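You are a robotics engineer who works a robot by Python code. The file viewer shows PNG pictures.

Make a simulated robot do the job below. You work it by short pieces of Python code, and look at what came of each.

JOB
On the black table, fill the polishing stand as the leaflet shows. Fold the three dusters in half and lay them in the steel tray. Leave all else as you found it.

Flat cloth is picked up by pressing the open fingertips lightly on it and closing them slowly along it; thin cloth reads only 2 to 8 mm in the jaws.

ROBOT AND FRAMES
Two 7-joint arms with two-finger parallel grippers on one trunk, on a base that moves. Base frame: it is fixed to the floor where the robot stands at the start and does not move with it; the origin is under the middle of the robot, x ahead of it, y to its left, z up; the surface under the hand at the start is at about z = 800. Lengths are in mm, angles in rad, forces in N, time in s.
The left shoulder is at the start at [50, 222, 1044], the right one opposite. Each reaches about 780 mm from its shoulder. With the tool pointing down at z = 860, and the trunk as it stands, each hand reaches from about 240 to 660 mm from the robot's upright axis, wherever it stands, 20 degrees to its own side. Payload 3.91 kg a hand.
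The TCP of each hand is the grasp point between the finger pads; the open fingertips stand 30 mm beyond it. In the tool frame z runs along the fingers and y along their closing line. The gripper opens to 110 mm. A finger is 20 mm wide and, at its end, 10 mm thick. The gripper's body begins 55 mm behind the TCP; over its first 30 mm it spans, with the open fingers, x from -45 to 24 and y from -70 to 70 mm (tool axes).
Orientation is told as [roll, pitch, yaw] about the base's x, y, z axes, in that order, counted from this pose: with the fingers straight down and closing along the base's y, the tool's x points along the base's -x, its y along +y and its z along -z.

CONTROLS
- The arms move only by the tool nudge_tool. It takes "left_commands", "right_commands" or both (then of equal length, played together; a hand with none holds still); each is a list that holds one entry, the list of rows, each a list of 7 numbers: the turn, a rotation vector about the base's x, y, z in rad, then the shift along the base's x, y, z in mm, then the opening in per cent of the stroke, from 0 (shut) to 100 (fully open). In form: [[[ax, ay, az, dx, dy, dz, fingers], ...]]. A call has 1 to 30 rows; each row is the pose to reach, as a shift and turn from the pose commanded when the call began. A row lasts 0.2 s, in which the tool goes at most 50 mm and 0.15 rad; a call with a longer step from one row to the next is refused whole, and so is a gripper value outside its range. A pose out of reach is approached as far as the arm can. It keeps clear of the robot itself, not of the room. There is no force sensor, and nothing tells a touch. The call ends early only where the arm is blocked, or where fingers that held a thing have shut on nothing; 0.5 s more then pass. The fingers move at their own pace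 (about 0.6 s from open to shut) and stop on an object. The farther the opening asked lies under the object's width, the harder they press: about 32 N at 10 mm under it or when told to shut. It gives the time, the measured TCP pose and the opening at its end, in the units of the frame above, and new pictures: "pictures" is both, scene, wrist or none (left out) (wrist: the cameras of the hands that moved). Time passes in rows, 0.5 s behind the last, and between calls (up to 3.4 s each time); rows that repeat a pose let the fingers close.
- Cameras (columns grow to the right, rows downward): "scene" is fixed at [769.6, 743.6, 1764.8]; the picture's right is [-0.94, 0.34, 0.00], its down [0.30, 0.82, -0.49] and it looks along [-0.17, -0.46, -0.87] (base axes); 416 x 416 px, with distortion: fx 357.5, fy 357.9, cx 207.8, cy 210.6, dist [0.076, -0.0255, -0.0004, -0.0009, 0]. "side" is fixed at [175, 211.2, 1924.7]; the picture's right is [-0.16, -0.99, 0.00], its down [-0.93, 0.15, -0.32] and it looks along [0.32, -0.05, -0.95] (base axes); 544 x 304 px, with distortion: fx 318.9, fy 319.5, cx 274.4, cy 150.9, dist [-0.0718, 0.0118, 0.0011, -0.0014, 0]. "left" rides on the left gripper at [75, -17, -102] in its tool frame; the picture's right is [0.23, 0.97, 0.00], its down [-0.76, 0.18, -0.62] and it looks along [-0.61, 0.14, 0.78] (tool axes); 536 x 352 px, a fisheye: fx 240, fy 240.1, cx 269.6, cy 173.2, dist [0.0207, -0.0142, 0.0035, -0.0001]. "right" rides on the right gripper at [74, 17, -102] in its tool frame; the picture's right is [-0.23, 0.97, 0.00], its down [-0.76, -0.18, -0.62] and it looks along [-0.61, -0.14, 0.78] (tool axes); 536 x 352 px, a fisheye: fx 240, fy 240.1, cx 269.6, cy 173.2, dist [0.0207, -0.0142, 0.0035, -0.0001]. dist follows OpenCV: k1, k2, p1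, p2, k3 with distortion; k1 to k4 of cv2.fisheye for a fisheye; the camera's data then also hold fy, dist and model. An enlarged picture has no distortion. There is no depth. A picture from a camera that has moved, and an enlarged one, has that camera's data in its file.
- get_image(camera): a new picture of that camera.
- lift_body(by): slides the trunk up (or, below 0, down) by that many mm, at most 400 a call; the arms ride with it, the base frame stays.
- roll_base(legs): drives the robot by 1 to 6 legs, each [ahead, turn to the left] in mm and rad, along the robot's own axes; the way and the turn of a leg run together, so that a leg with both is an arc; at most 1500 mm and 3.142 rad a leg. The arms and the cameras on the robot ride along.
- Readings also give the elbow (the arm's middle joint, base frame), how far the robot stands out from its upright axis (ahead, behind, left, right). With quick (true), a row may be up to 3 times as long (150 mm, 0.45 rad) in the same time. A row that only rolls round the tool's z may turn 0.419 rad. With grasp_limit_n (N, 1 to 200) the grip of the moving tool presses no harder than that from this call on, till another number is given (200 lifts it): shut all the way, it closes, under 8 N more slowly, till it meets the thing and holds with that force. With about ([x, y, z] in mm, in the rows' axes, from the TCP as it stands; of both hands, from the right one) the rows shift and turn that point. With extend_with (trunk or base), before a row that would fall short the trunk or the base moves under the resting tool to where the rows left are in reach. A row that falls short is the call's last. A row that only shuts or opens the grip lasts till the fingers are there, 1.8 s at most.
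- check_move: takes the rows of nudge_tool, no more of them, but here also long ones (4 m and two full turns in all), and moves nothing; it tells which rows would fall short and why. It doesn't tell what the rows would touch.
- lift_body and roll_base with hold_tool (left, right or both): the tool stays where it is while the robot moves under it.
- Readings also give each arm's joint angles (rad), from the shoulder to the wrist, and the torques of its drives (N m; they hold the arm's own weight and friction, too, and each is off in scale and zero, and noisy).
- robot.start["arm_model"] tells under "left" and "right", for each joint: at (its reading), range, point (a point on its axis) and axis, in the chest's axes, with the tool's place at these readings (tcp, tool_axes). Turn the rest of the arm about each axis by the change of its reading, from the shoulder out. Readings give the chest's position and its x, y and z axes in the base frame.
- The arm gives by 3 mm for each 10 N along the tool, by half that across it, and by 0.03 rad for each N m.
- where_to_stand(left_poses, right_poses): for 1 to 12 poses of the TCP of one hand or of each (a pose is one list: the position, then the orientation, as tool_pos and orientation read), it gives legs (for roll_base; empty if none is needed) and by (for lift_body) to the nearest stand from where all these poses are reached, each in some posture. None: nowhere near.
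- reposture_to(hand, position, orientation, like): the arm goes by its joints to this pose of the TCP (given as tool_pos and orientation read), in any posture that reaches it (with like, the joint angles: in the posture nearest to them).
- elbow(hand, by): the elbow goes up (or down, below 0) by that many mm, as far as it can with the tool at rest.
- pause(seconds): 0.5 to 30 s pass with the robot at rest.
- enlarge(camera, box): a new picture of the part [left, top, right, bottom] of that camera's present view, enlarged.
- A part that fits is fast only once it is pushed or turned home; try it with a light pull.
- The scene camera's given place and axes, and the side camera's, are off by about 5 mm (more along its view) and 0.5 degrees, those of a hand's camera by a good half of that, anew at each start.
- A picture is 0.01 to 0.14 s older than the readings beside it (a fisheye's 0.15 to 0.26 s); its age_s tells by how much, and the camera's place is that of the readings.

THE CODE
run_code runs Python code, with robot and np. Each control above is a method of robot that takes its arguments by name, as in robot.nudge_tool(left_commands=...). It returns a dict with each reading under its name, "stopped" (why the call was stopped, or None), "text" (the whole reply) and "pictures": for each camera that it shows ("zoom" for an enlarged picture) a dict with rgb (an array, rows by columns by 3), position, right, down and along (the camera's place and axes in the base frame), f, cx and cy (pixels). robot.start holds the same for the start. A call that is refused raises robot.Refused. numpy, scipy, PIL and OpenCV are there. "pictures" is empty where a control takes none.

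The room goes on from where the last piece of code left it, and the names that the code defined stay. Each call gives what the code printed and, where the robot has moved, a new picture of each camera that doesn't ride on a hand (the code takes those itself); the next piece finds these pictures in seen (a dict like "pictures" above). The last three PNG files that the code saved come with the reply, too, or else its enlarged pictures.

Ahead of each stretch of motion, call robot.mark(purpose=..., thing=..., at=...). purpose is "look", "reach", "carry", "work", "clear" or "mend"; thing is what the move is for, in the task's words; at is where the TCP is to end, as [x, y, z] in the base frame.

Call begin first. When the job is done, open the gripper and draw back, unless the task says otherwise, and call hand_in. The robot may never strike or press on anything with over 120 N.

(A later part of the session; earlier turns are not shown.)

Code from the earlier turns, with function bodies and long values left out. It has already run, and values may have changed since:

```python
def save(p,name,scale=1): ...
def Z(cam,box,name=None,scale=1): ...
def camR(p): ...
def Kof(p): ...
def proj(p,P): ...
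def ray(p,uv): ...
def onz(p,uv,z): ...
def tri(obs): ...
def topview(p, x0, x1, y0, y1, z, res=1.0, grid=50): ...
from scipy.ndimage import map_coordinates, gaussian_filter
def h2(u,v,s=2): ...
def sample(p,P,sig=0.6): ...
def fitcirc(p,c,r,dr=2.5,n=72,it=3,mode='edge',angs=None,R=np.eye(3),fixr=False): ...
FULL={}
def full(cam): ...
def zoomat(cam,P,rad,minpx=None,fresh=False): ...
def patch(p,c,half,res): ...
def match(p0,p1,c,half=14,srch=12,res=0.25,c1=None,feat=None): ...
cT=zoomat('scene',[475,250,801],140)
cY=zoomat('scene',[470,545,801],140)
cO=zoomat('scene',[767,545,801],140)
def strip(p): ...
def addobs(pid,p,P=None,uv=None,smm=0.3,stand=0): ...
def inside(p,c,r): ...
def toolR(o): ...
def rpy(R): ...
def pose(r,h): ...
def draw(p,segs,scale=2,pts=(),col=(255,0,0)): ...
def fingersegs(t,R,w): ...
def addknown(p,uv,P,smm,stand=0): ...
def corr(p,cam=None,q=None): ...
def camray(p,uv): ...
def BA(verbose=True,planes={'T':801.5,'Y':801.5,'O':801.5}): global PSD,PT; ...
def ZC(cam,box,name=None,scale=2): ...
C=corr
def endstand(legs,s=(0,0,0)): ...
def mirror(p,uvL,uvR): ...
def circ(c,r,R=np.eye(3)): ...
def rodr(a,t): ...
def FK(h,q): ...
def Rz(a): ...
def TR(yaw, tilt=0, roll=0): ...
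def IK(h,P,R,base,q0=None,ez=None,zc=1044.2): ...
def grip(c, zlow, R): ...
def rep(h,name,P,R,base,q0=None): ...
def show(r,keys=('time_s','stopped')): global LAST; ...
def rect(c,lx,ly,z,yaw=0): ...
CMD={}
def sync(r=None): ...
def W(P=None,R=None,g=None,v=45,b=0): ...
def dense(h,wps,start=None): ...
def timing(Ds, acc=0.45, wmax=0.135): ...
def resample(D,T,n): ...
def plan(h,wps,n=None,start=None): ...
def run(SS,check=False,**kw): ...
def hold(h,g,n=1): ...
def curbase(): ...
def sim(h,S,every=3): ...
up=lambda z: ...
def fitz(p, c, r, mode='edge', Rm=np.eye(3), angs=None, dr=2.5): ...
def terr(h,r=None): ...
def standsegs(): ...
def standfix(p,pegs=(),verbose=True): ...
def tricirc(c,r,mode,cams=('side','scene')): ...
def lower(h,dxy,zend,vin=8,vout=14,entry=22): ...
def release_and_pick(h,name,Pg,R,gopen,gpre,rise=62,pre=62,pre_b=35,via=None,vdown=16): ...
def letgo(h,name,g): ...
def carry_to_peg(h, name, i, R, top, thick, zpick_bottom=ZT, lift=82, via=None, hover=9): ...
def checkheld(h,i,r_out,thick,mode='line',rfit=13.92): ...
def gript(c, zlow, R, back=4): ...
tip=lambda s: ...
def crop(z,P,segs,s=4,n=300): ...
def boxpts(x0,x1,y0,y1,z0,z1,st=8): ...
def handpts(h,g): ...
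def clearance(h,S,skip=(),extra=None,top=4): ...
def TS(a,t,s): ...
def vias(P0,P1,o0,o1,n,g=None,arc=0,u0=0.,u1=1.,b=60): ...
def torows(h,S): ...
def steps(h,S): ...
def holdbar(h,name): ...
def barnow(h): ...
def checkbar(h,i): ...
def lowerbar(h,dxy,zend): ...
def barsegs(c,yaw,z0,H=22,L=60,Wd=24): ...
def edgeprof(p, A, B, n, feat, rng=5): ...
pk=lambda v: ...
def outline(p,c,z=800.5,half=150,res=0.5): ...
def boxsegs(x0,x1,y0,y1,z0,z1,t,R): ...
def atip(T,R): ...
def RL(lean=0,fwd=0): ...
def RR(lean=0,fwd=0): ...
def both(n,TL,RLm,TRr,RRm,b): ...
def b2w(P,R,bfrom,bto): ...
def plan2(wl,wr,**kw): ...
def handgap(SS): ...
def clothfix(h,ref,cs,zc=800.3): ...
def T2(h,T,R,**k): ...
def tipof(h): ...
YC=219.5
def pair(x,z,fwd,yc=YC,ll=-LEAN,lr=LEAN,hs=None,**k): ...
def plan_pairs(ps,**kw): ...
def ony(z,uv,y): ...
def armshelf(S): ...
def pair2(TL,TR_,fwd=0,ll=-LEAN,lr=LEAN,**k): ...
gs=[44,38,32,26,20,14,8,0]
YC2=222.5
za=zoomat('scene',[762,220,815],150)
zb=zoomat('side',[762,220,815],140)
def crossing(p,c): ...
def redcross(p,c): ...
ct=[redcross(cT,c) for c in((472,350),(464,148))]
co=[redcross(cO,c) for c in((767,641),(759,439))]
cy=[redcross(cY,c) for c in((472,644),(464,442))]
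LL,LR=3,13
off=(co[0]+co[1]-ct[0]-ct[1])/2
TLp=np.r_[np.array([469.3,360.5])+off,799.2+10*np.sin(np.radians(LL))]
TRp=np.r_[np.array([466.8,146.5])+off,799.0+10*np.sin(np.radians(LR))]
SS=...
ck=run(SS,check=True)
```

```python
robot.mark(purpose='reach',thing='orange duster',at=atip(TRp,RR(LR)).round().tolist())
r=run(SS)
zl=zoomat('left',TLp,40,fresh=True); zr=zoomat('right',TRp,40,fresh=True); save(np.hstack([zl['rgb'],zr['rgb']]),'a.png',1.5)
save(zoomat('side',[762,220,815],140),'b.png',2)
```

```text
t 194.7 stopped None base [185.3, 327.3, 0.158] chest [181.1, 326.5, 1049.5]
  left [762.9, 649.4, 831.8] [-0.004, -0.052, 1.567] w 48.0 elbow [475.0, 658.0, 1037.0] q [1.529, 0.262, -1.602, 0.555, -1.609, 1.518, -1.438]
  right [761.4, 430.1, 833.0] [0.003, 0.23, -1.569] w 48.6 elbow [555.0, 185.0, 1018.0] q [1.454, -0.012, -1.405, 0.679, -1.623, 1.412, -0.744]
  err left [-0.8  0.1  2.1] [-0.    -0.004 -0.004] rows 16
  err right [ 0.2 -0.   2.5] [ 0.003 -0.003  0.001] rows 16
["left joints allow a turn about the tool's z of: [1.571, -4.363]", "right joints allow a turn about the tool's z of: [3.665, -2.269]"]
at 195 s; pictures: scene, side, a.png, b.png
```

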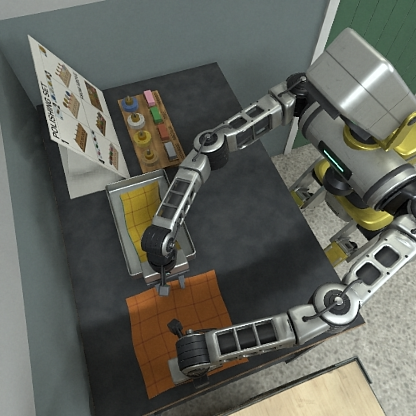

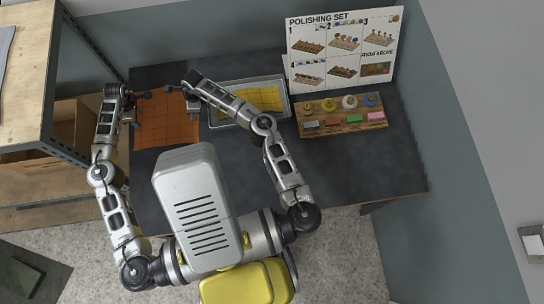

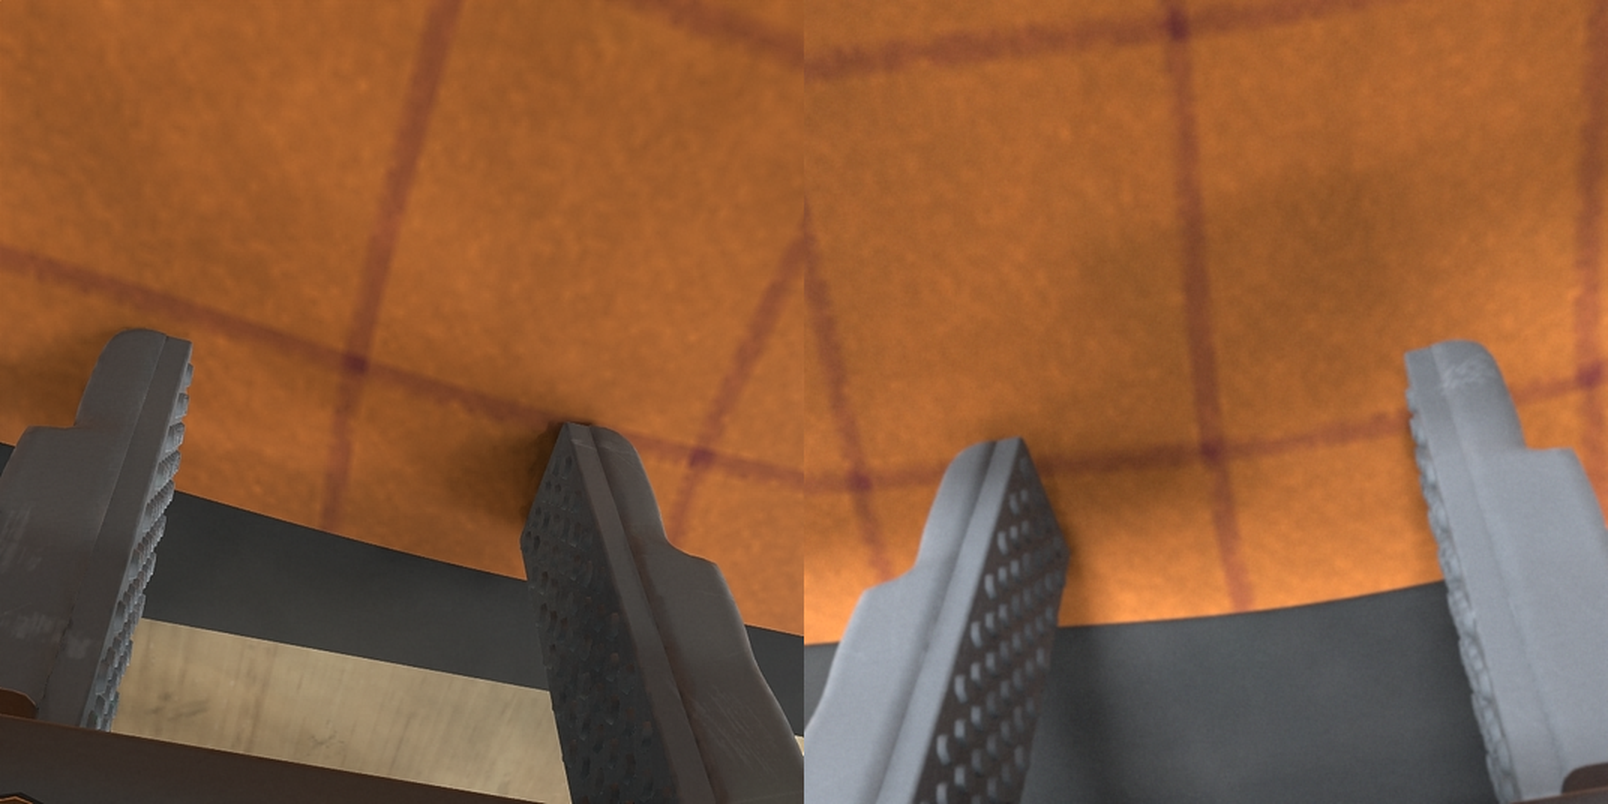

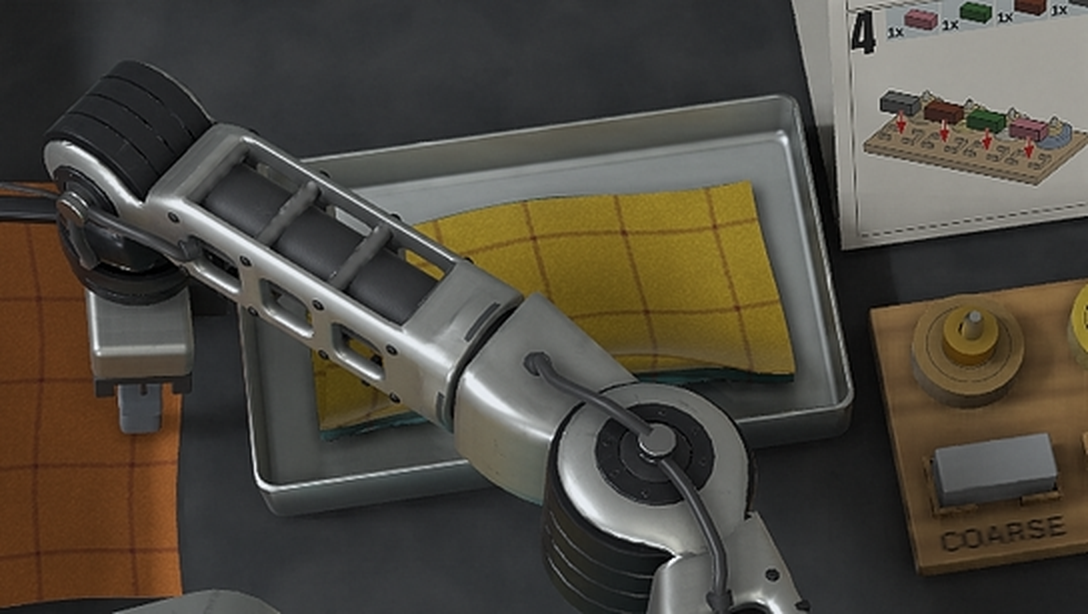

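```python
robot.mark(purpose='work',thing='orange duster',at=[735,430,990])
r=run({h:[(CMD[h][0],CMD[h][1],g) for g in gs] for h in('left','right')})
zl=zoomat('left',TLp,40,fresh=True); zr=zoomat('right',TRp,40,fresh=True); save(np.hstack([zl['rgb'],zr['rgb']]),'a.png',1.2)
save(zoomat('scene',[764,545,820],160),'b.png',2)
TL=TLp+[0,-0.4,1]; TRr=TRp+[0,0.4,1]; HS3=(TL[1]-TRr[1])/2; dz3=TRr[2]-TL[2]
def pair3(x,z,fwd,yc=YC,**k): return pair2(np.array([x,yc+HS3,z]),np.array([x,yc-HS3,z+dz3]),fwd,LL,LR,**k)
SS=plan_pairs([pair2(TL+up(25),TRr+up(25),1,LL,LR,v=12,b=8),pair2(TL+up(160),TRr+up(160),8,LL,LR,v=26,b=40),pair3(805,970,28,yc=300,v=34,b=50),pair3(821,955,36,v=22)],acc=0.25)
print([tip(s) for s in SS['left']],handgap(SS),armshelf(SS['left'])); clearance('left',SS['left']); clearance('right',SS['right']); sim('left',SS['left'],2); sim('right',SS['right'],2)
ck=run(SS,check=True)
```

```text
t 203.5 stopped None base [185.3, 327.3, 0.158] chest [181.0, 326.6, 1049.4]
  left [763.1, 649.0, 831.7] [0.0, -0.054, 1.569] w 0.0 elbow [476.0, 656.0, 1037.0] q [1.529, 0.255, -1.602, 0.543, -1.609, 1.522, -1.442]
  right [760.9, 430.9, 833.0] [0.002, 0.224, -1.567] w 2.5 elbow [554.0, 188.0, 1018.0] q [1.456, -0.021, -1.407, 0.667, -1.621, 1.417, -0.747]
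  err left [-0.6 -0.3  2. ] [ 0.002 -0.    -0.002] rows 8
  err right [-0.3  0.8  2.5] [-0.003 -0.002  0.003] rows 8
["left joints allow a turn about the tool's z of: [1.571, -4.363]", "right joints allow a turn about the tool's z of: [3.665, -2.269]"]
[[764, 651, 808], [764, 651, 820], [764, 650, 840], [764, 650, 866], [764, 650, 891], [764, 650, 917], [764, 646, 943], [768, 623, 960], [774, 590, 963], [780, 557, 964], [785, 524, 965], [791, 491, 966], [796, 458, 968], [802, 427, 968], [807, 399, 967], [811, 375, 964], [816, 353, 960], [819, 335, 957], [821, 326, 955]] [26, 26, 26, 26, 26, 26, 26, 26, 26, 26, 26, 26, 26, 26, 26, 26, 26, 26, 26] [51, 47, 42, 37, 34, 32, 33, 42, 49, 53, 60, 71, 86, 103, 121, 138, 155, 171, 179]
left clear [('table', (9.0, 0)), ('shelf', (54.8, 0)), ('tray l', (115.1, 17)), ('tray f', (116.7, 18))]
right clear [('table', (8.8, 0)), ('tray l', (40.9, 0)), ('tray n', (53.0, 0)), ('tray f', (54.9, 0))]
left elbow y 515.0 684.0 qmin [ 1.56 -0.22 -1.66  0.55 -1.98  1.32 -1.44] qmax [ 1.81  0.36 -1.51  0.97 -1.53  1.63 -0.68] err 0.0
right elbow y -104.0 184.0 qmin [ 1.55 -0.01 -1.71  0.69 -1.65  1.06 -0.9 ] qmax [ 1.86  1.05 -1.53  1.58 -1.38  1.47 -0.59] err 0.0
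19 rows: every row is in reach
at 204 s; pictures: scene, side, a.png, b.png
```

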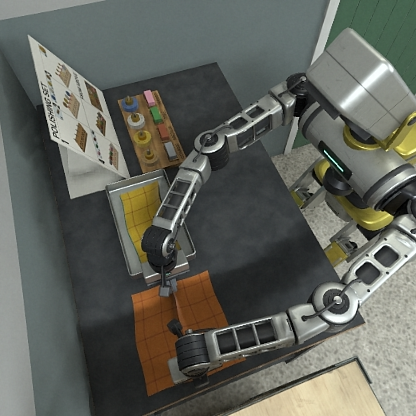

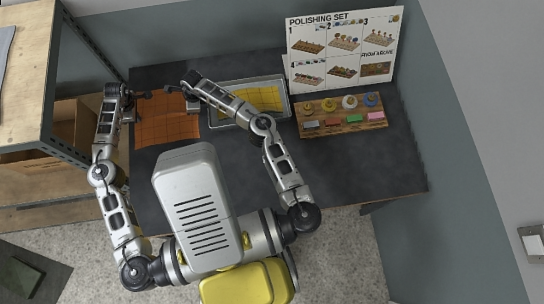

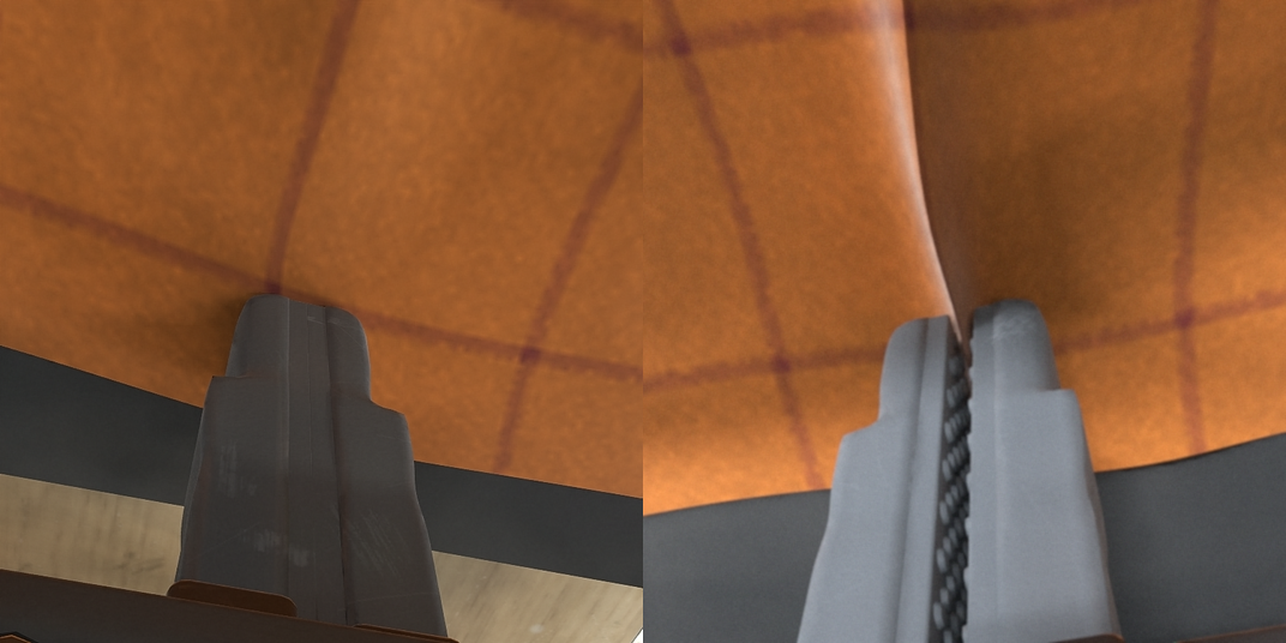

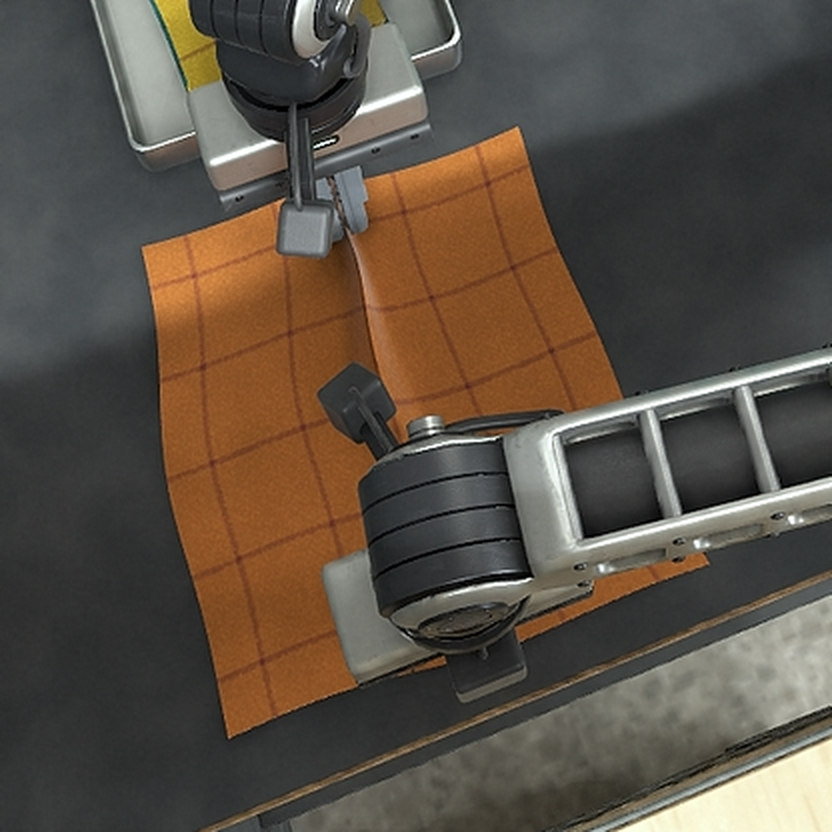

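```python
robot.mark(purpose='mend',thing='orange duster',at=[764,653,842])
LL=-4
T0=np.array([763.5,651,812.])
S=plan('left',[W(CMD['left'][0]+up(7),v=6,b=2),W(atip(T0,RL(LL)),RL(LL),52,v=6)])
ck=run({'left':S+[(atip([763.5,651,799],RL(LL)),RL(LL),52)]},check=True); print(armshelf(S)); clearance('left',S); sim('left',S,1)
assert 'every row is in reach' in ck['text']
r=run({'left':S+[S[-1]]})
full('left'); zl=zoomat('left',[764,610,802],75,fresh=True); save(zl,'a.png',1.6)
zc_=zoomat('scene',[764,545,805],150); zs_=zoomat('side',[764,545,805],150)
save(np.hstack([topview(C(p),630,900,400,700,800.5,0.5,grid=20) for p in(zc_,zs_,zl)]),'b.png')
```

```text
5 rows: every row is in reach
[53, 47, 34, 28]
left clear [('table', (6.0, 0)), ('shelf', (35.0, 3)), ('farwall', (182.3, 0)), ('tray l', (182.7, 0))]
left elbow y 654.0 656.0 qmin [ 1.55  0.25 -1.69  0.45 -1.55  1.51 -1.54] qmax [ 1.57  0.26 -1.67  0.53 -1.4   1.51 -1.45] err 0.0
t 204.9 stopped None base [185.3, 327.3, 0.158] chest [181.2, 326.7, 1049.4]
  left [763.1, 653.2, 841.9] [0.0, 0.07, 1.569] w 52.5 elbow [475.0, 657.0, 1039.0] q [1.532, 0.26, -1.539, 0.457, -1.536, 1.546, -1.538]
  right [760.9, 430.9, 833.0] [0.0, 0.224, -1.567] w 2.5 elbow [554.0, 188.0, 1019.0] q [1.456, -0.021, -1.407, 0.667, -1.621, 1.419, -0.747]
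  err left [-0.4  0.1 -0. ] [-0.     0.    -0.002] rows 5
["left joints allow a turn about the tool's z of: [1.396, -4.538]"]
at 205 s; pictures: scene, side, a.png, b.png
```

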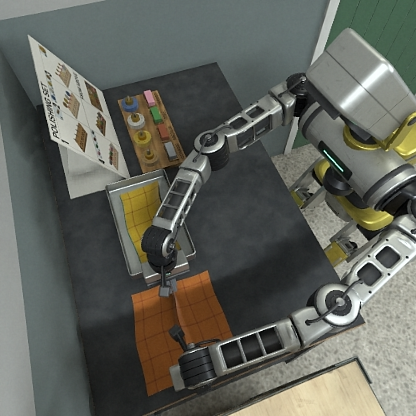

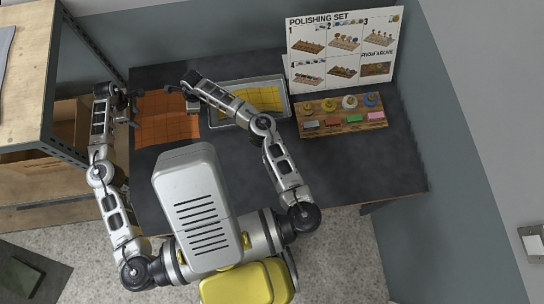

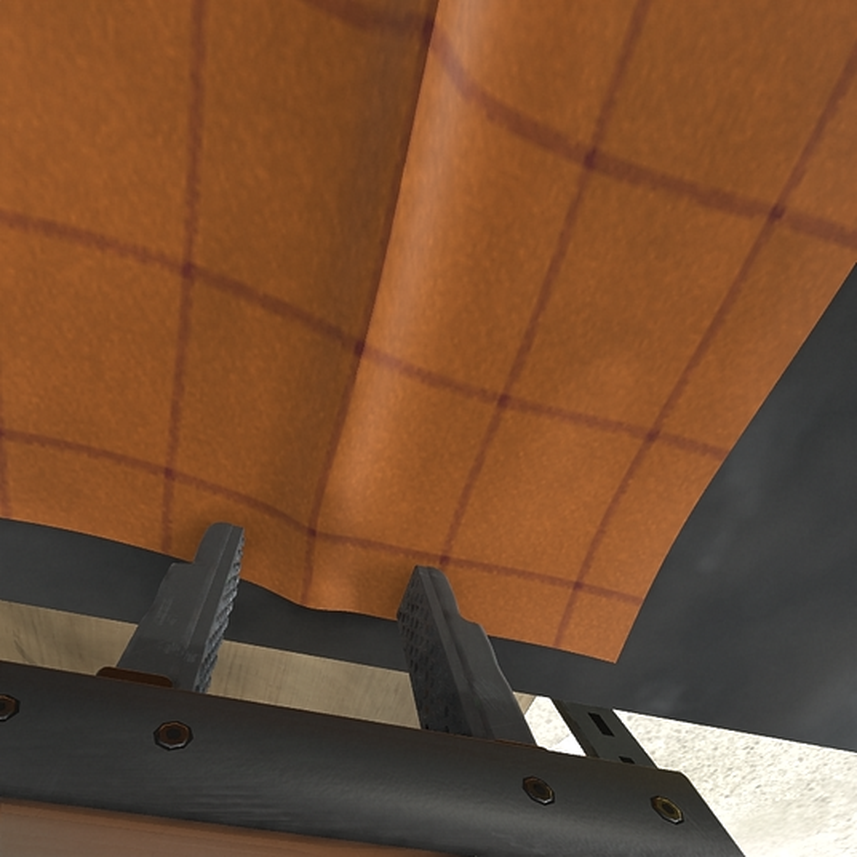

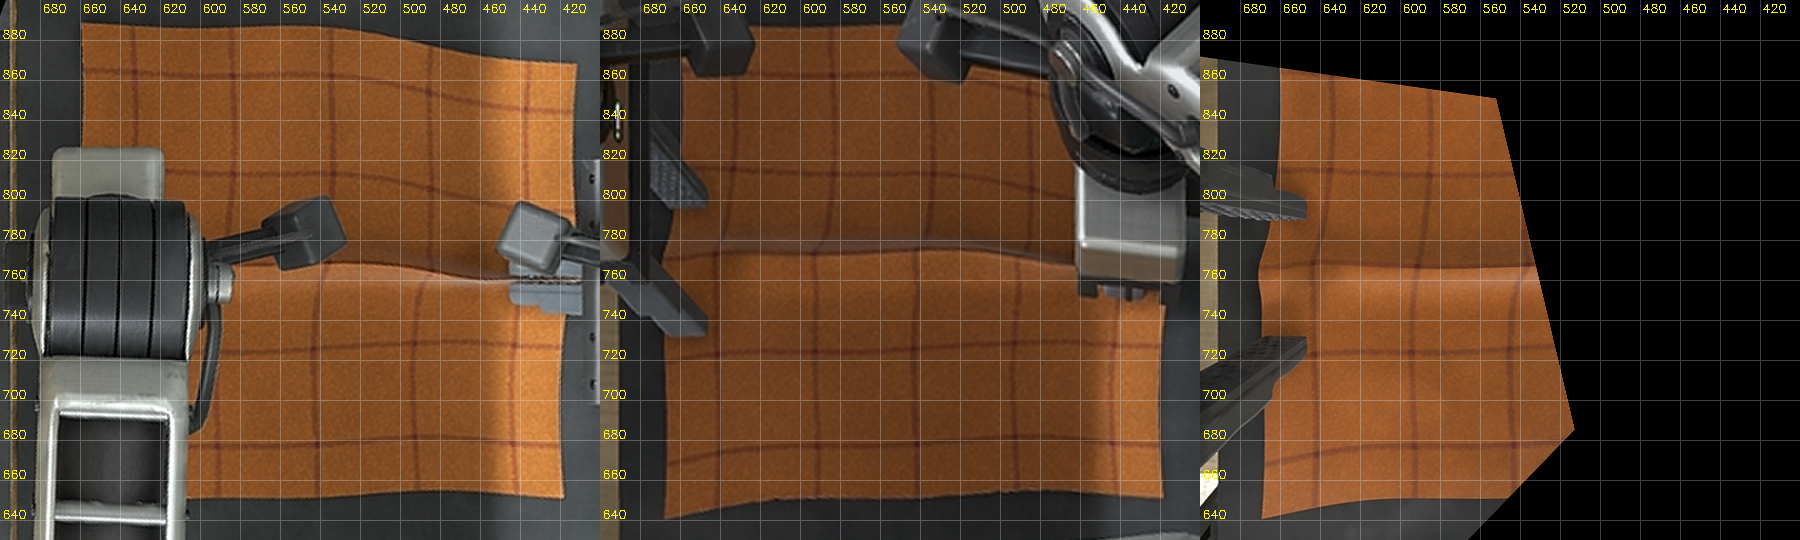

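```python
TLp=np.array([765.3,649.3,799.4])
robot.mark(purpose='mend',thing='orange duster',at=atip(TLp,RL(LL)).round().tolist())
S=plan('left',[W(atip(TLp+up(6),RL(LL)),RL(LL),v=5,b=2),W(atip(TLp,RL(LL)),v=3)])
r=run({'left':S})
assert 1.5<terr('left')[2]<4.5
r=run({'left':[(CMD['left'][0],CMD['left'][1],g) for g in [46,40,34,28,22,16,9,0]]})
zl=zoomat('left',TLp,40,fresh=True); zr=zoomat('right',TRp,40,fresh=True); save(np.hstack([zl['rgb'],zr['rgb']]),'a.png',1.2)
zc_=zoomat('scene',[764,545,805],150); zs_=zoomat('side',[764,545,805],150)
save(np.hstack([topview(C(p),630,900,400,700,800.5,0.5,grid=20) for p in(zc_,zs_)]),'b.png')
```

```text
t 206.2 stopped None base [185.3, 327.3, 0.158] chest [181.1, 326.5, 1049.4]
  left [765.2, 651.6, 832.0] [-0.002, 0.068, 1.571] w 51.1 elbow [477.0, 651.0, 1034.0] q [1.515, 0.237, -1.541, 0.417, -1.539, 1.527, -1.553]
  right [760.9, 430.8, 833.0] [0.0, 0.224, -1.567] w 2.5 elbow [554.0, 188.0, 1018.0] q [1.456, -0.021, -1.407, 0.667, -1.621, 1.417, -0.747]
  err left [-0.1  0.2  2.7] [ 0.002 -0.002  0.   ] rows 4
["left joints allow a turn about the tool's z of: [1.396, -4.538]"]
t 210.0 stopped None base [185.3, 327.3, 0.158] chest [181.0, 326.5, 1049.4]
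  left [764.9, 651.0, 831.9] [-0.007, 0.066, 1.569] w 2.3 elbow [476.0, 655.0, 1034.0] q [1.515, 0.251, -1.543, 0.45, -1.541, 1.52, -1.538]
  right [760.8, 430.9, 833.0] [0.002, 0.224, -1.567] w 2.5 elbow [554.0, 188.0, 1018.0] q [1.456, -0.021, -1.407, 0.667, -1.621, 1.417, -0.747]
  err left [-0.4 -0.4  2.6] [ 0.004 -0.007 -0.001] rows 8
["left joints allow a turn about the tool's z of: [1.396, -4.538]"]
at 210 s; pictures: scene, side, a.png, b.png
```

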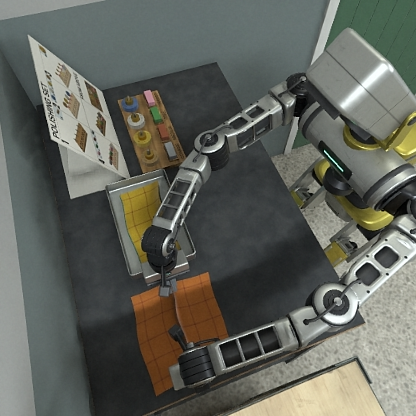

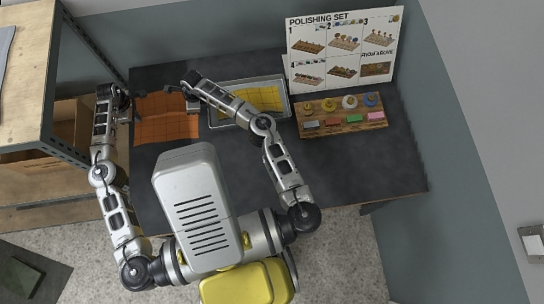

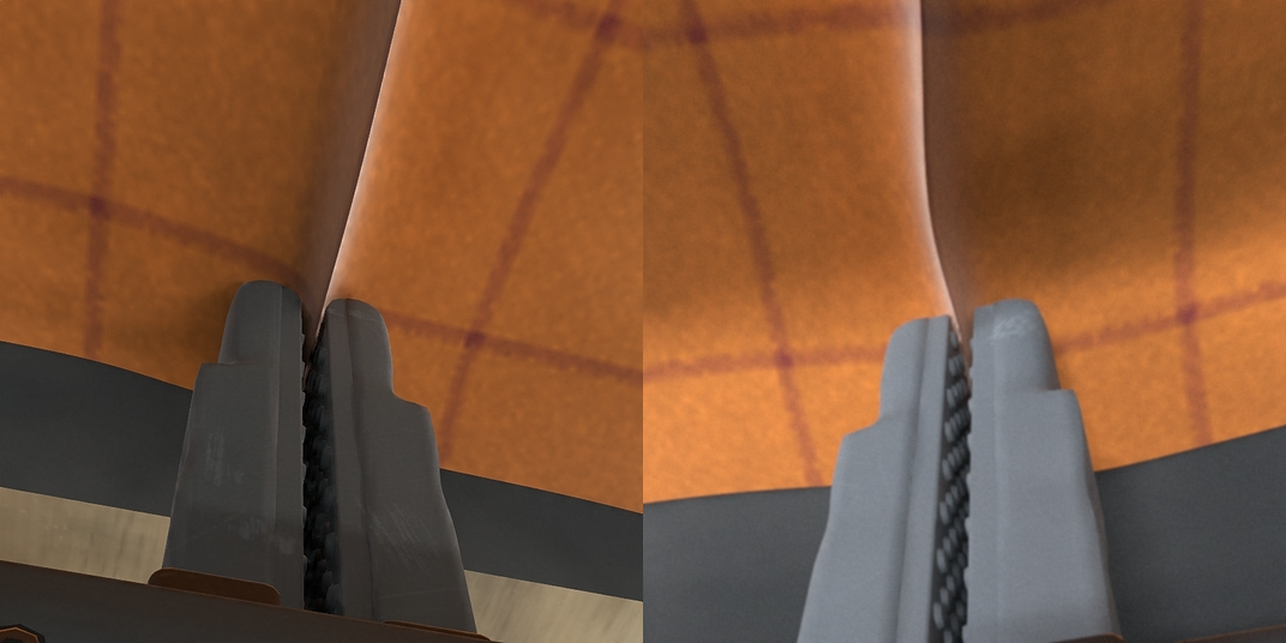

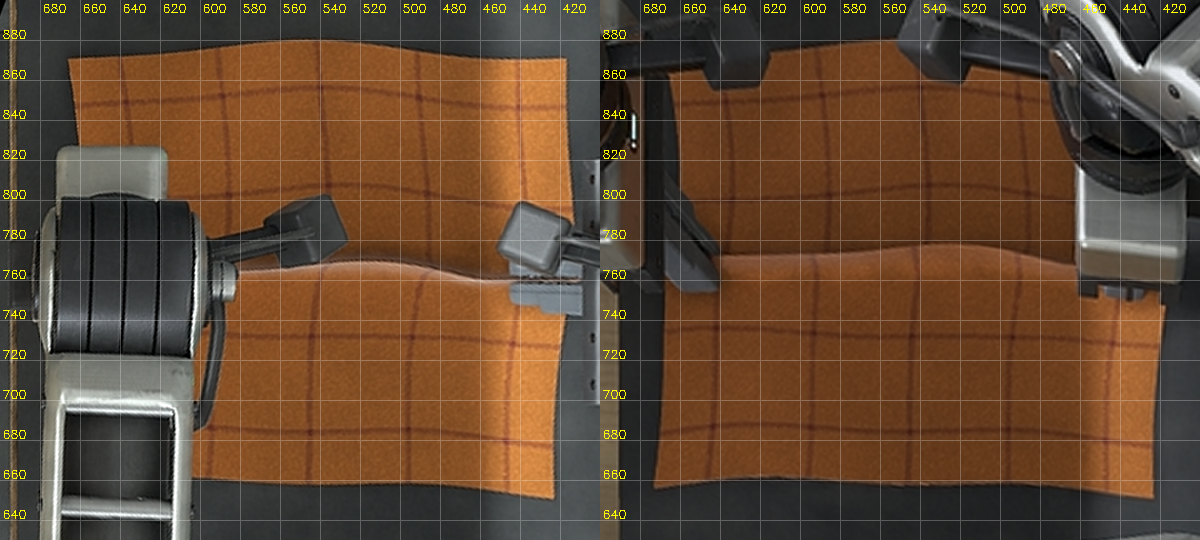

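```python
TL=TLp+[0,-0.4,1]; TRr=TRp+[0,0.4,1]; HS3=(TL[1]-TRr[1])/2; dz3=TRr[2]-TL[2]; print(HS3,dz3)
sh=np.array([0,-18,160.])
SS=plan_pairs([pair2(TL+up(25),TRr+up(25),0.5,LL,LR,v=12,b=8),pair2(TL+sh,TRr+sh,6.5,LL,LR,v=26,b=40),pair3(805,970,28,yc=300,v=34,b=50),pair3(821,955,36,v=22)],acc=0.25)
print([tip(s) for s in SS['left']],handgap(SS),armshelf(SS['left'])); clearance('left',SS['left']); clearance('right',SS['right']); sim('left',SS['left'],2); sim('right',SS['right'],2)
ck=run(SS,check=True)
```

```text
105.8125 1.8495105434386687
[[765, 649, 808], [765, 649, 819], [765, 647, 838], [765, 644, 863], [765, 641, 887], [765, 637, 912], [766, 632, 937], [769, 613, 957], [774, 581, 962], [780, 549, 963], [786, 517, 965], [791, 485, 966], [797, 452, 968], [802, 423, 968], [807, 396, 966], [812, 373, 963], [816, 352, 960], [819, 334, 957], [821, 325, 955]] [42, 41, 41, 41, 41, 41, 41, 41, 41, 41, 41, 41, 41, 41, 41, 41, 41, 41, 41] [29, 30, 31, 35, 34, 34, 36, 41, 49, 52, 56, 63, 74, 87, 101, 116, 130, 144, 150]
left clear [('table', (8.3, 0)), ('shelf', (36.8, 0)), ('tray l', (114.3, 17)), ('tray f', (116.5, 18))]
right clear [('table', (8.6, 0)), ('tray l', (40.8, 0)), ('tray n', (53.0, 0)), ('tray f', (54.4, 0))]
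left elbow y 543.0 676.0 qmin [ 1.56 -0.13 -1.7   0.43 -1.9   1.23 -1.55] qmax [ 1.81  0.33 -1.52  0.98 -1.39  1.62 -0.69] err 0.0
right elbow y -104.0 185.0 qmin [ 1.55 -0.01 -1.71  0.68 -1.65  1.06 -0.9 ] qmax [ 1.86  1.05 -1.54  1.58 -1.37  1.48 -0.61] err 0.0
19 rows: every row is in reach
at 210 s; pictures: scene, side
```

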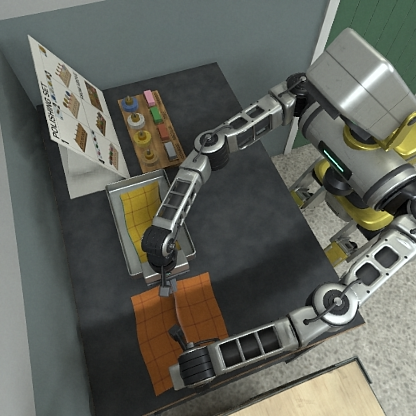

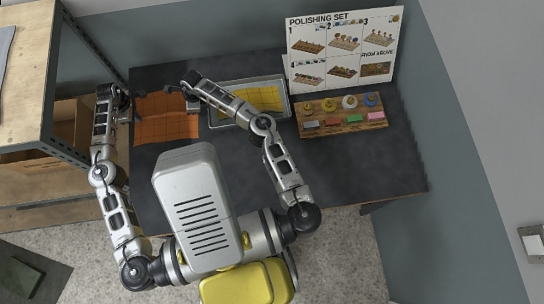

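```python
sh=np.array([0,-18,169.])
SS=plan_pairs([pair2(TL+up(25),TRr+up(25),0.5,LL,LR,v=12,b=8),pair2(TL+sh,TRr+sh,7,LL,LR,v=26,b=35),pair3(805,974,28,yc=300,v=34,b=50),pair3(821,955,36,v=22)],acc=0.25)
a=armshelf(SS['left']); print([tip(s) for s in SS['left']],a)
ck=run(SS,check=True); assert 'every row is in reach' in ck['text'] and 'short' not in ck['text'] and min(a)>25
robot.mark(purpose='carry',thing='orange duster',at=[803,107,980])
r=run(SS)
za=zoomat('scene',[790,250,860],130); zb=zoomat('side',[790,220,860],140)
save(za,'a.png',2); save(zb,'b.png',2)
```

```text
[[765, 649, 808], [765, 649, 820], [765, 647, 840], [765, 644, 865], [765, 641, 890], [765, 638, 916], [765, 634, 941], [768, 619, 964], [773, 588, 970], [779, 555, 971], [785, 522, 971], [791, 489, 972], [796, 456, 973], [802, 425, 972], [807, 397, 970], [811, 374, 966], [816, 352, 961], [819, 334, 957], [821, 325, 955]] [29, 30, 32, 35, 34, 34, 35, 40, 49, 52, 56, 63, 74, 87, 101, 116, 130, 144, 150]
19 rows: every row is in reach
t 214.3 stopped None base [185.3, 327.3, 0.158] chest [181.7, 326.8, 1049.4]
  left [803.7, 327.9, 978.9] [-0.632, 0.059, 1.534] w 2.3 elbow [489.0, 544.0, 1102.0] q [1.752, -0.124, -1.574, 0.885, -1.855, 1.201, -0.67]
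  right [804.2, 106.5, 980.2] [0.635, 0.18, -1.435] w 2.5 elbow [472.0, -101.0, 1052.0] q [1.555, 1.035, -1.281, 1.581, -1.789, 1.223, -0.934]
  err left [ 0.3  0.5 -0.3] [-0.003 -0.002  0.004] rows 19
  err right [ 0.4 -0.4 -0.3] [-0.004  0.005  0.002] rows 19
["left joints allow a turn about the tool's z of: [2.269, -3.84]", "right joints allow a turn about the tool's z of: [4.014, -2.094]"]
at 215 s; pictures: scene, side, a.png, b.png
```

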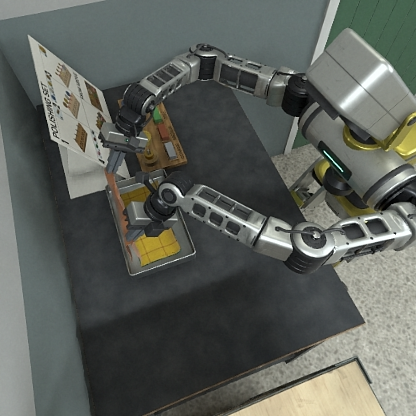

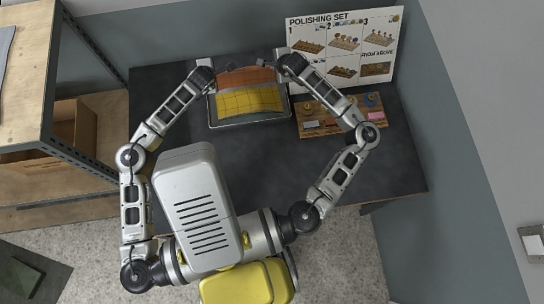

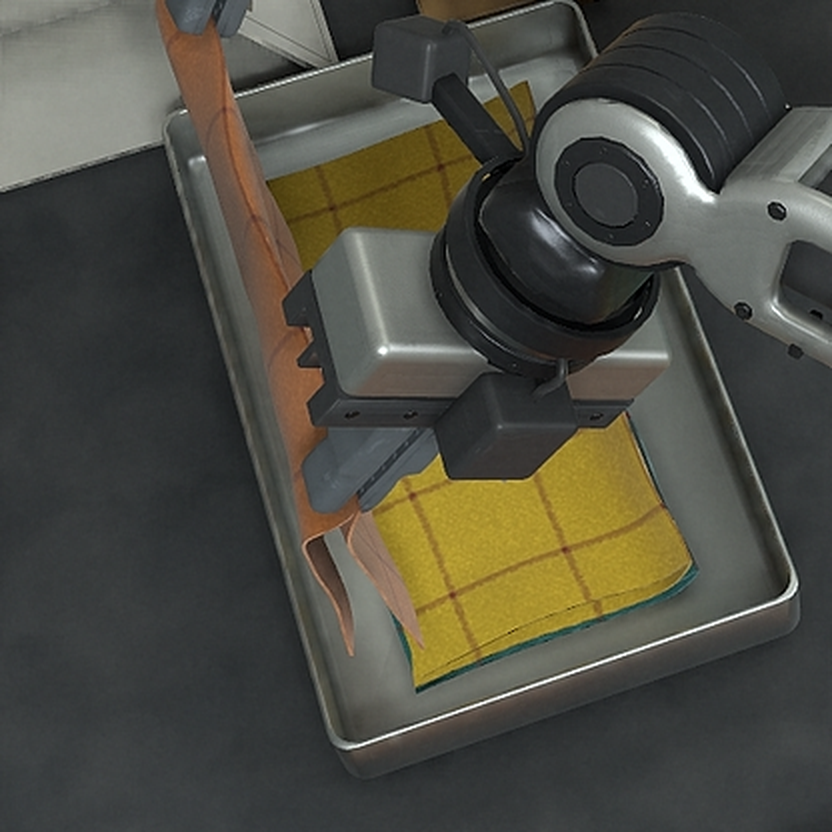

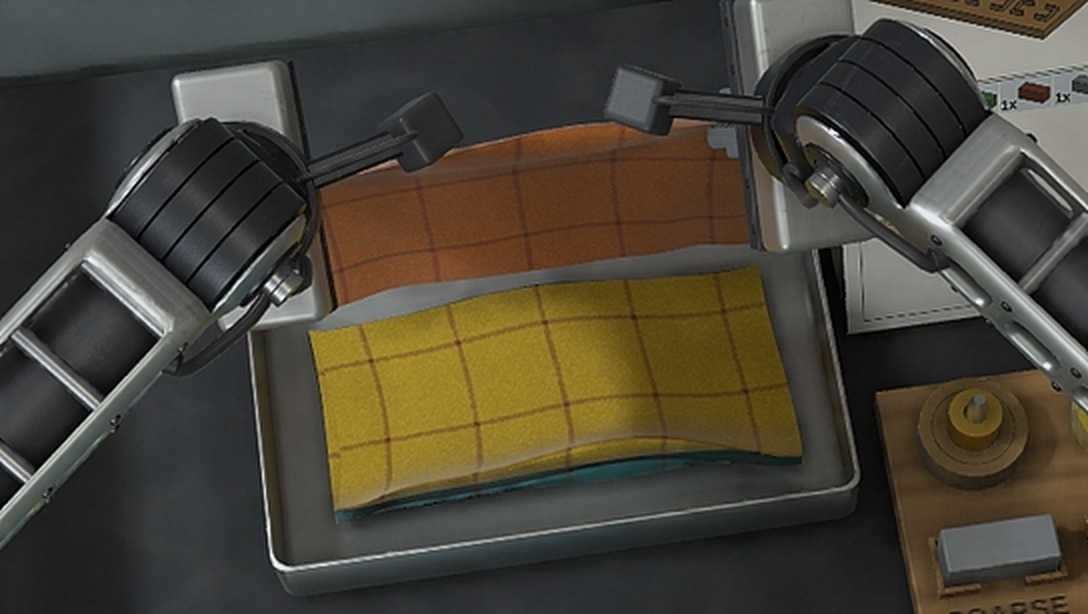

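```python
print([ony(za,h2(*p),346) for p in((352,655),(424,650))])
print(onz(C(zb),[h2(*p) for p in((340,306),(440,285),(540,270),(640,256),(745,243))],846).round())
robot.mark(purpose='work',thing='orange duster',at=[703,107,860])
SS=plan_pairs([pair3(831,926,36,v=13,b=8),pair3(797,910,33,v=13,b=15),pair3(752,873,28,v=16,b=20),pair3(715,831,23,v=14)],acc=0.2)
print([tip(s) for s in SS['left']]); clearance('left',SS['left']); clearance('right',SS['right'])
ck=run(SS,check=True); assert 'every row is in reach' in ck['text'] and 'short' not in ck['text']
r=run(SS)
za=zoomat('scene',[762,220,815],150); zb=zoomat('side',[762,220,815],140)
save(za,'a.png',2); save(zb,'b.png',2)
full('left');full('right'); save(np.hstack([FULL['left']['rgb'],FULL['right']['rgb']]),'c.png',1.5)
```

```text
[array([838., 346., 857.]), array([813., 346., 840.])]
[[812. 323. 846.]
 [816. 269. 846.]
 [817. 215. 846.]
 [817. 161. 846.]
 [816. 104. 846.]]
[[823, 325, 948], [827, 325, 937], [827, 325, 925], [816, 325, 919], [805, 325, 914], [793, 325, 906], [781, 325, 897], [769, 325, 887], [758, 325, 877], [747, 325, 867], [738, 325, 857], [729, 325, 847], [720, 325, 837], [715, 325, 831]]
left clear [('tray n', (19.6, 13)), ('table', (27.7, 13)), ('tray l', (31.5, 13)), ('tray f', (86.2, 3))]
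right clear [('tray n', (20.2, 13)), ('table', (28.1, 13)), ('tray r', (28.4, 13)), ('grey', (53.6, 13))]
14 rows: every row is in reach
t 218.0 stopped None base [185.3, 327.3, 0.158] chest [181.7, 326.7, 1049.3]
  left [703.1, 327.3, 858.4] [-0.4, 0.066, 1.546] w 2.3 elbow [491.0, 593.0, 1060.0] q [1.614, 0.037, -1.682, 1.34, -1.85, 1.251, -0.37]
  right [703.9, 106.9, 859.3] [0.405, 0.208, -1.482] w 2.5 elbow [425.0, -136.0, 1030.0] q [1.375, 1.23, -1.401, 1.915, -1.782, 1.147, -0.747]
  err left [-0.2 -0.1 -0.1] [-0.002  0.002  0.002] rows 14
  err right [ 0.3 -0.  -0.5] [-0.001  0.006  0.   ] rows 14
["left joints allow a turn about the tool's z of: [2.618, -3.84]", "right joints allow a turn about the tool's z of: [3.665, -2.269]"]
at 218 s; pictures: scene, side, a.png, b.png, c.png
```

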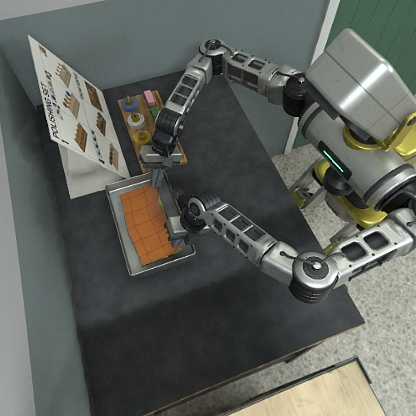

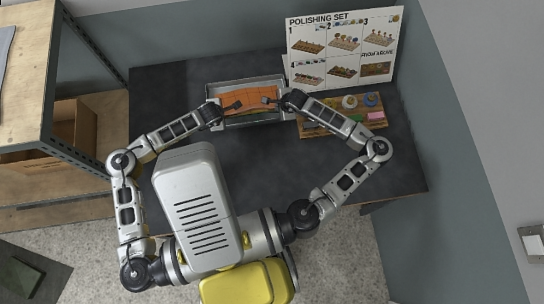

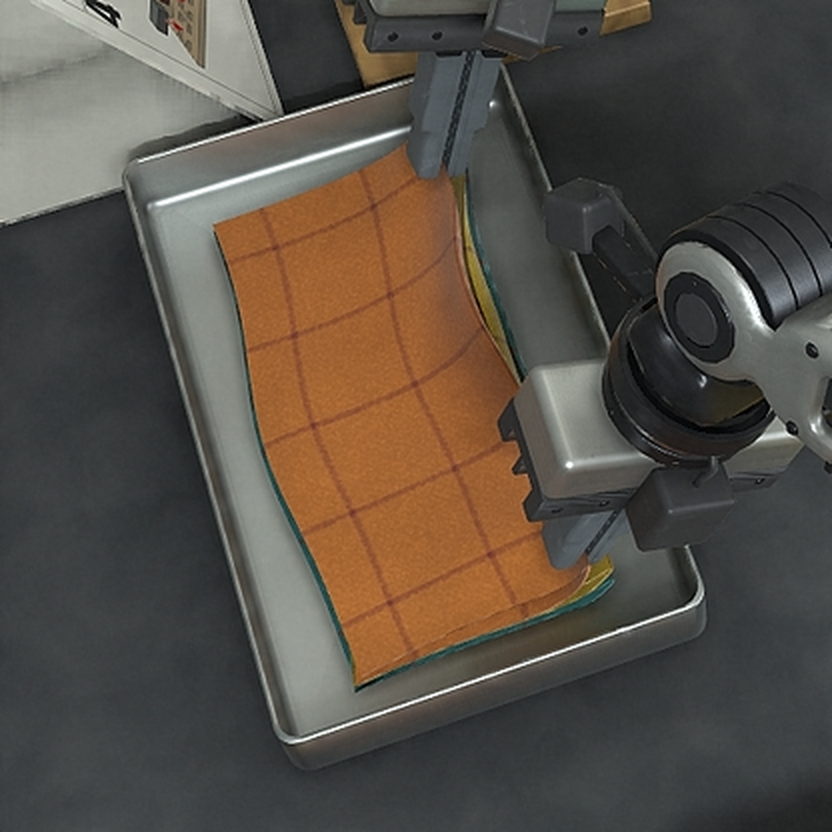

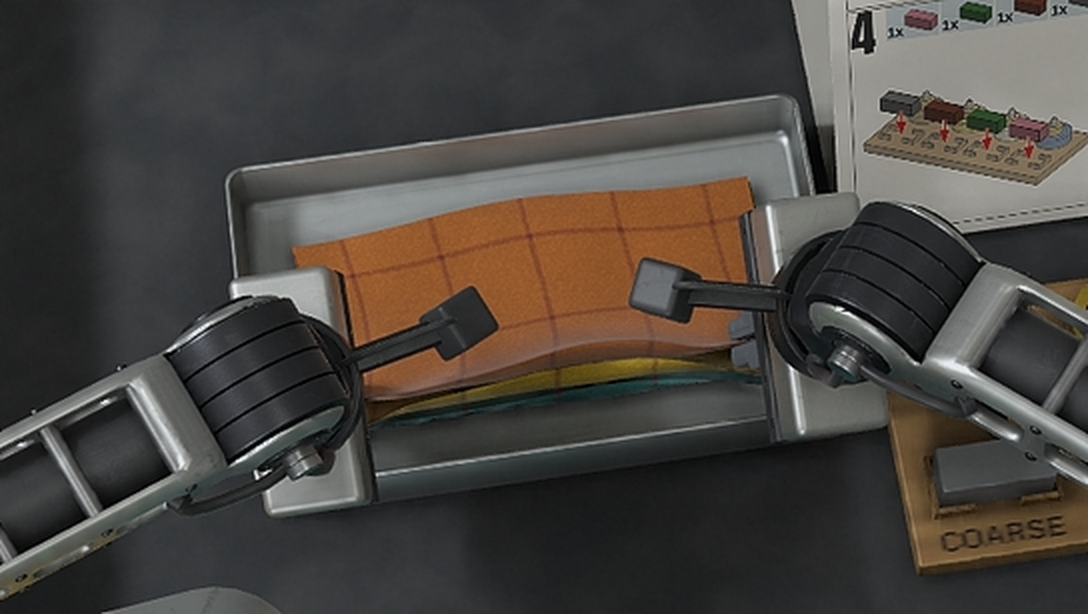

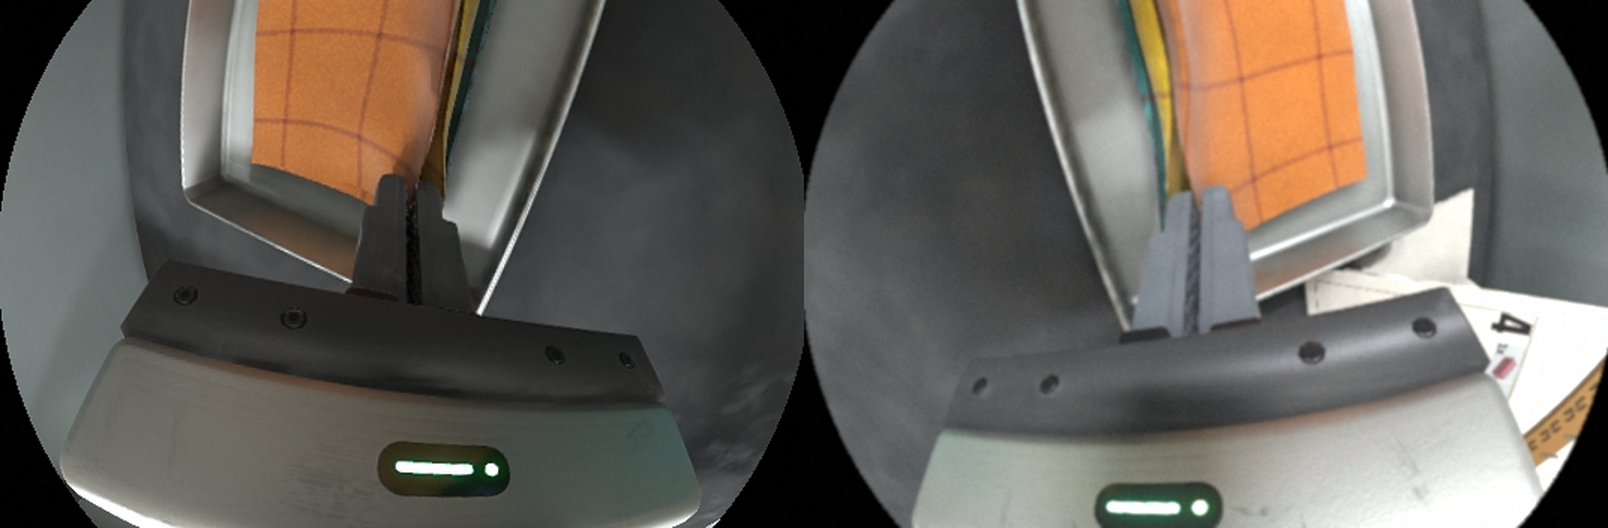

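```python
HS3+=1.4
SS=plan_pairs([pair3(713,831,34,v=6)],acc=0.2,wmax=0.07)
clearance('left',[(a,b,14) for a,b,c in SS['left']]); clearance('right',[(a,b,14) for a,b,c in SS['right']])
ck=run(SS,check=True); assert 'every row is in reach' in ck['text'] and 'short' not in ck['text']
r=run(SS)
za=zoomat('scene',[762,220,815],150); zb=zoomat('side',[762,220,815],140)
save(za,'a.png',2); save(zb,'b.png',2)
```

```text
left clear [('tray n', (5.7, 6)), ('table', (22.1, 6)), ('tray l', (29.4, 6)), ('tray f', (122.3, 0))]
right clear [('tray n', (6.6, 6)), ('table', (22.7, 6)), ('tray r', (24.6, 6)), ('grey', (41.7, 6))]
7 rows: every row is in reach
t 219.7 stopped None base [185.3, 327.3, 0.158] chest [181.7, 326.7, 1049.3]
  left [696.3, 328.4, 855.4] [-0.595, 0.059, 1.531] w 2.3 elbow [489.0, 608.0, 1062.0] q [1.625, 0.086, -1.754, 1.532, -2.096, 1.19, -0.15]
  right [696.6, 106.2, 857.3] [0.604, 0.187, -1.44] w 2.5 elbow [400.0, -150.0, 1029.0] q [1.311, 1.323, -1.414, 2.07, -2.025, 0.983, -0.621]
  err left [ 0.  -0.4 -0.4] [-0.001 -0.    -0.001] rows 7
  err right [-0.1  0.7  0.2] [-0.001  0.001  0.003] rows 7
["left joints allow a turn about the tool's z of: [2.967, -3.665]", "right joints allow a turn about the tool's z of: [3.665, -2.443]"]
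at 220 s; pictures: scene, side, a.png, b.png
```

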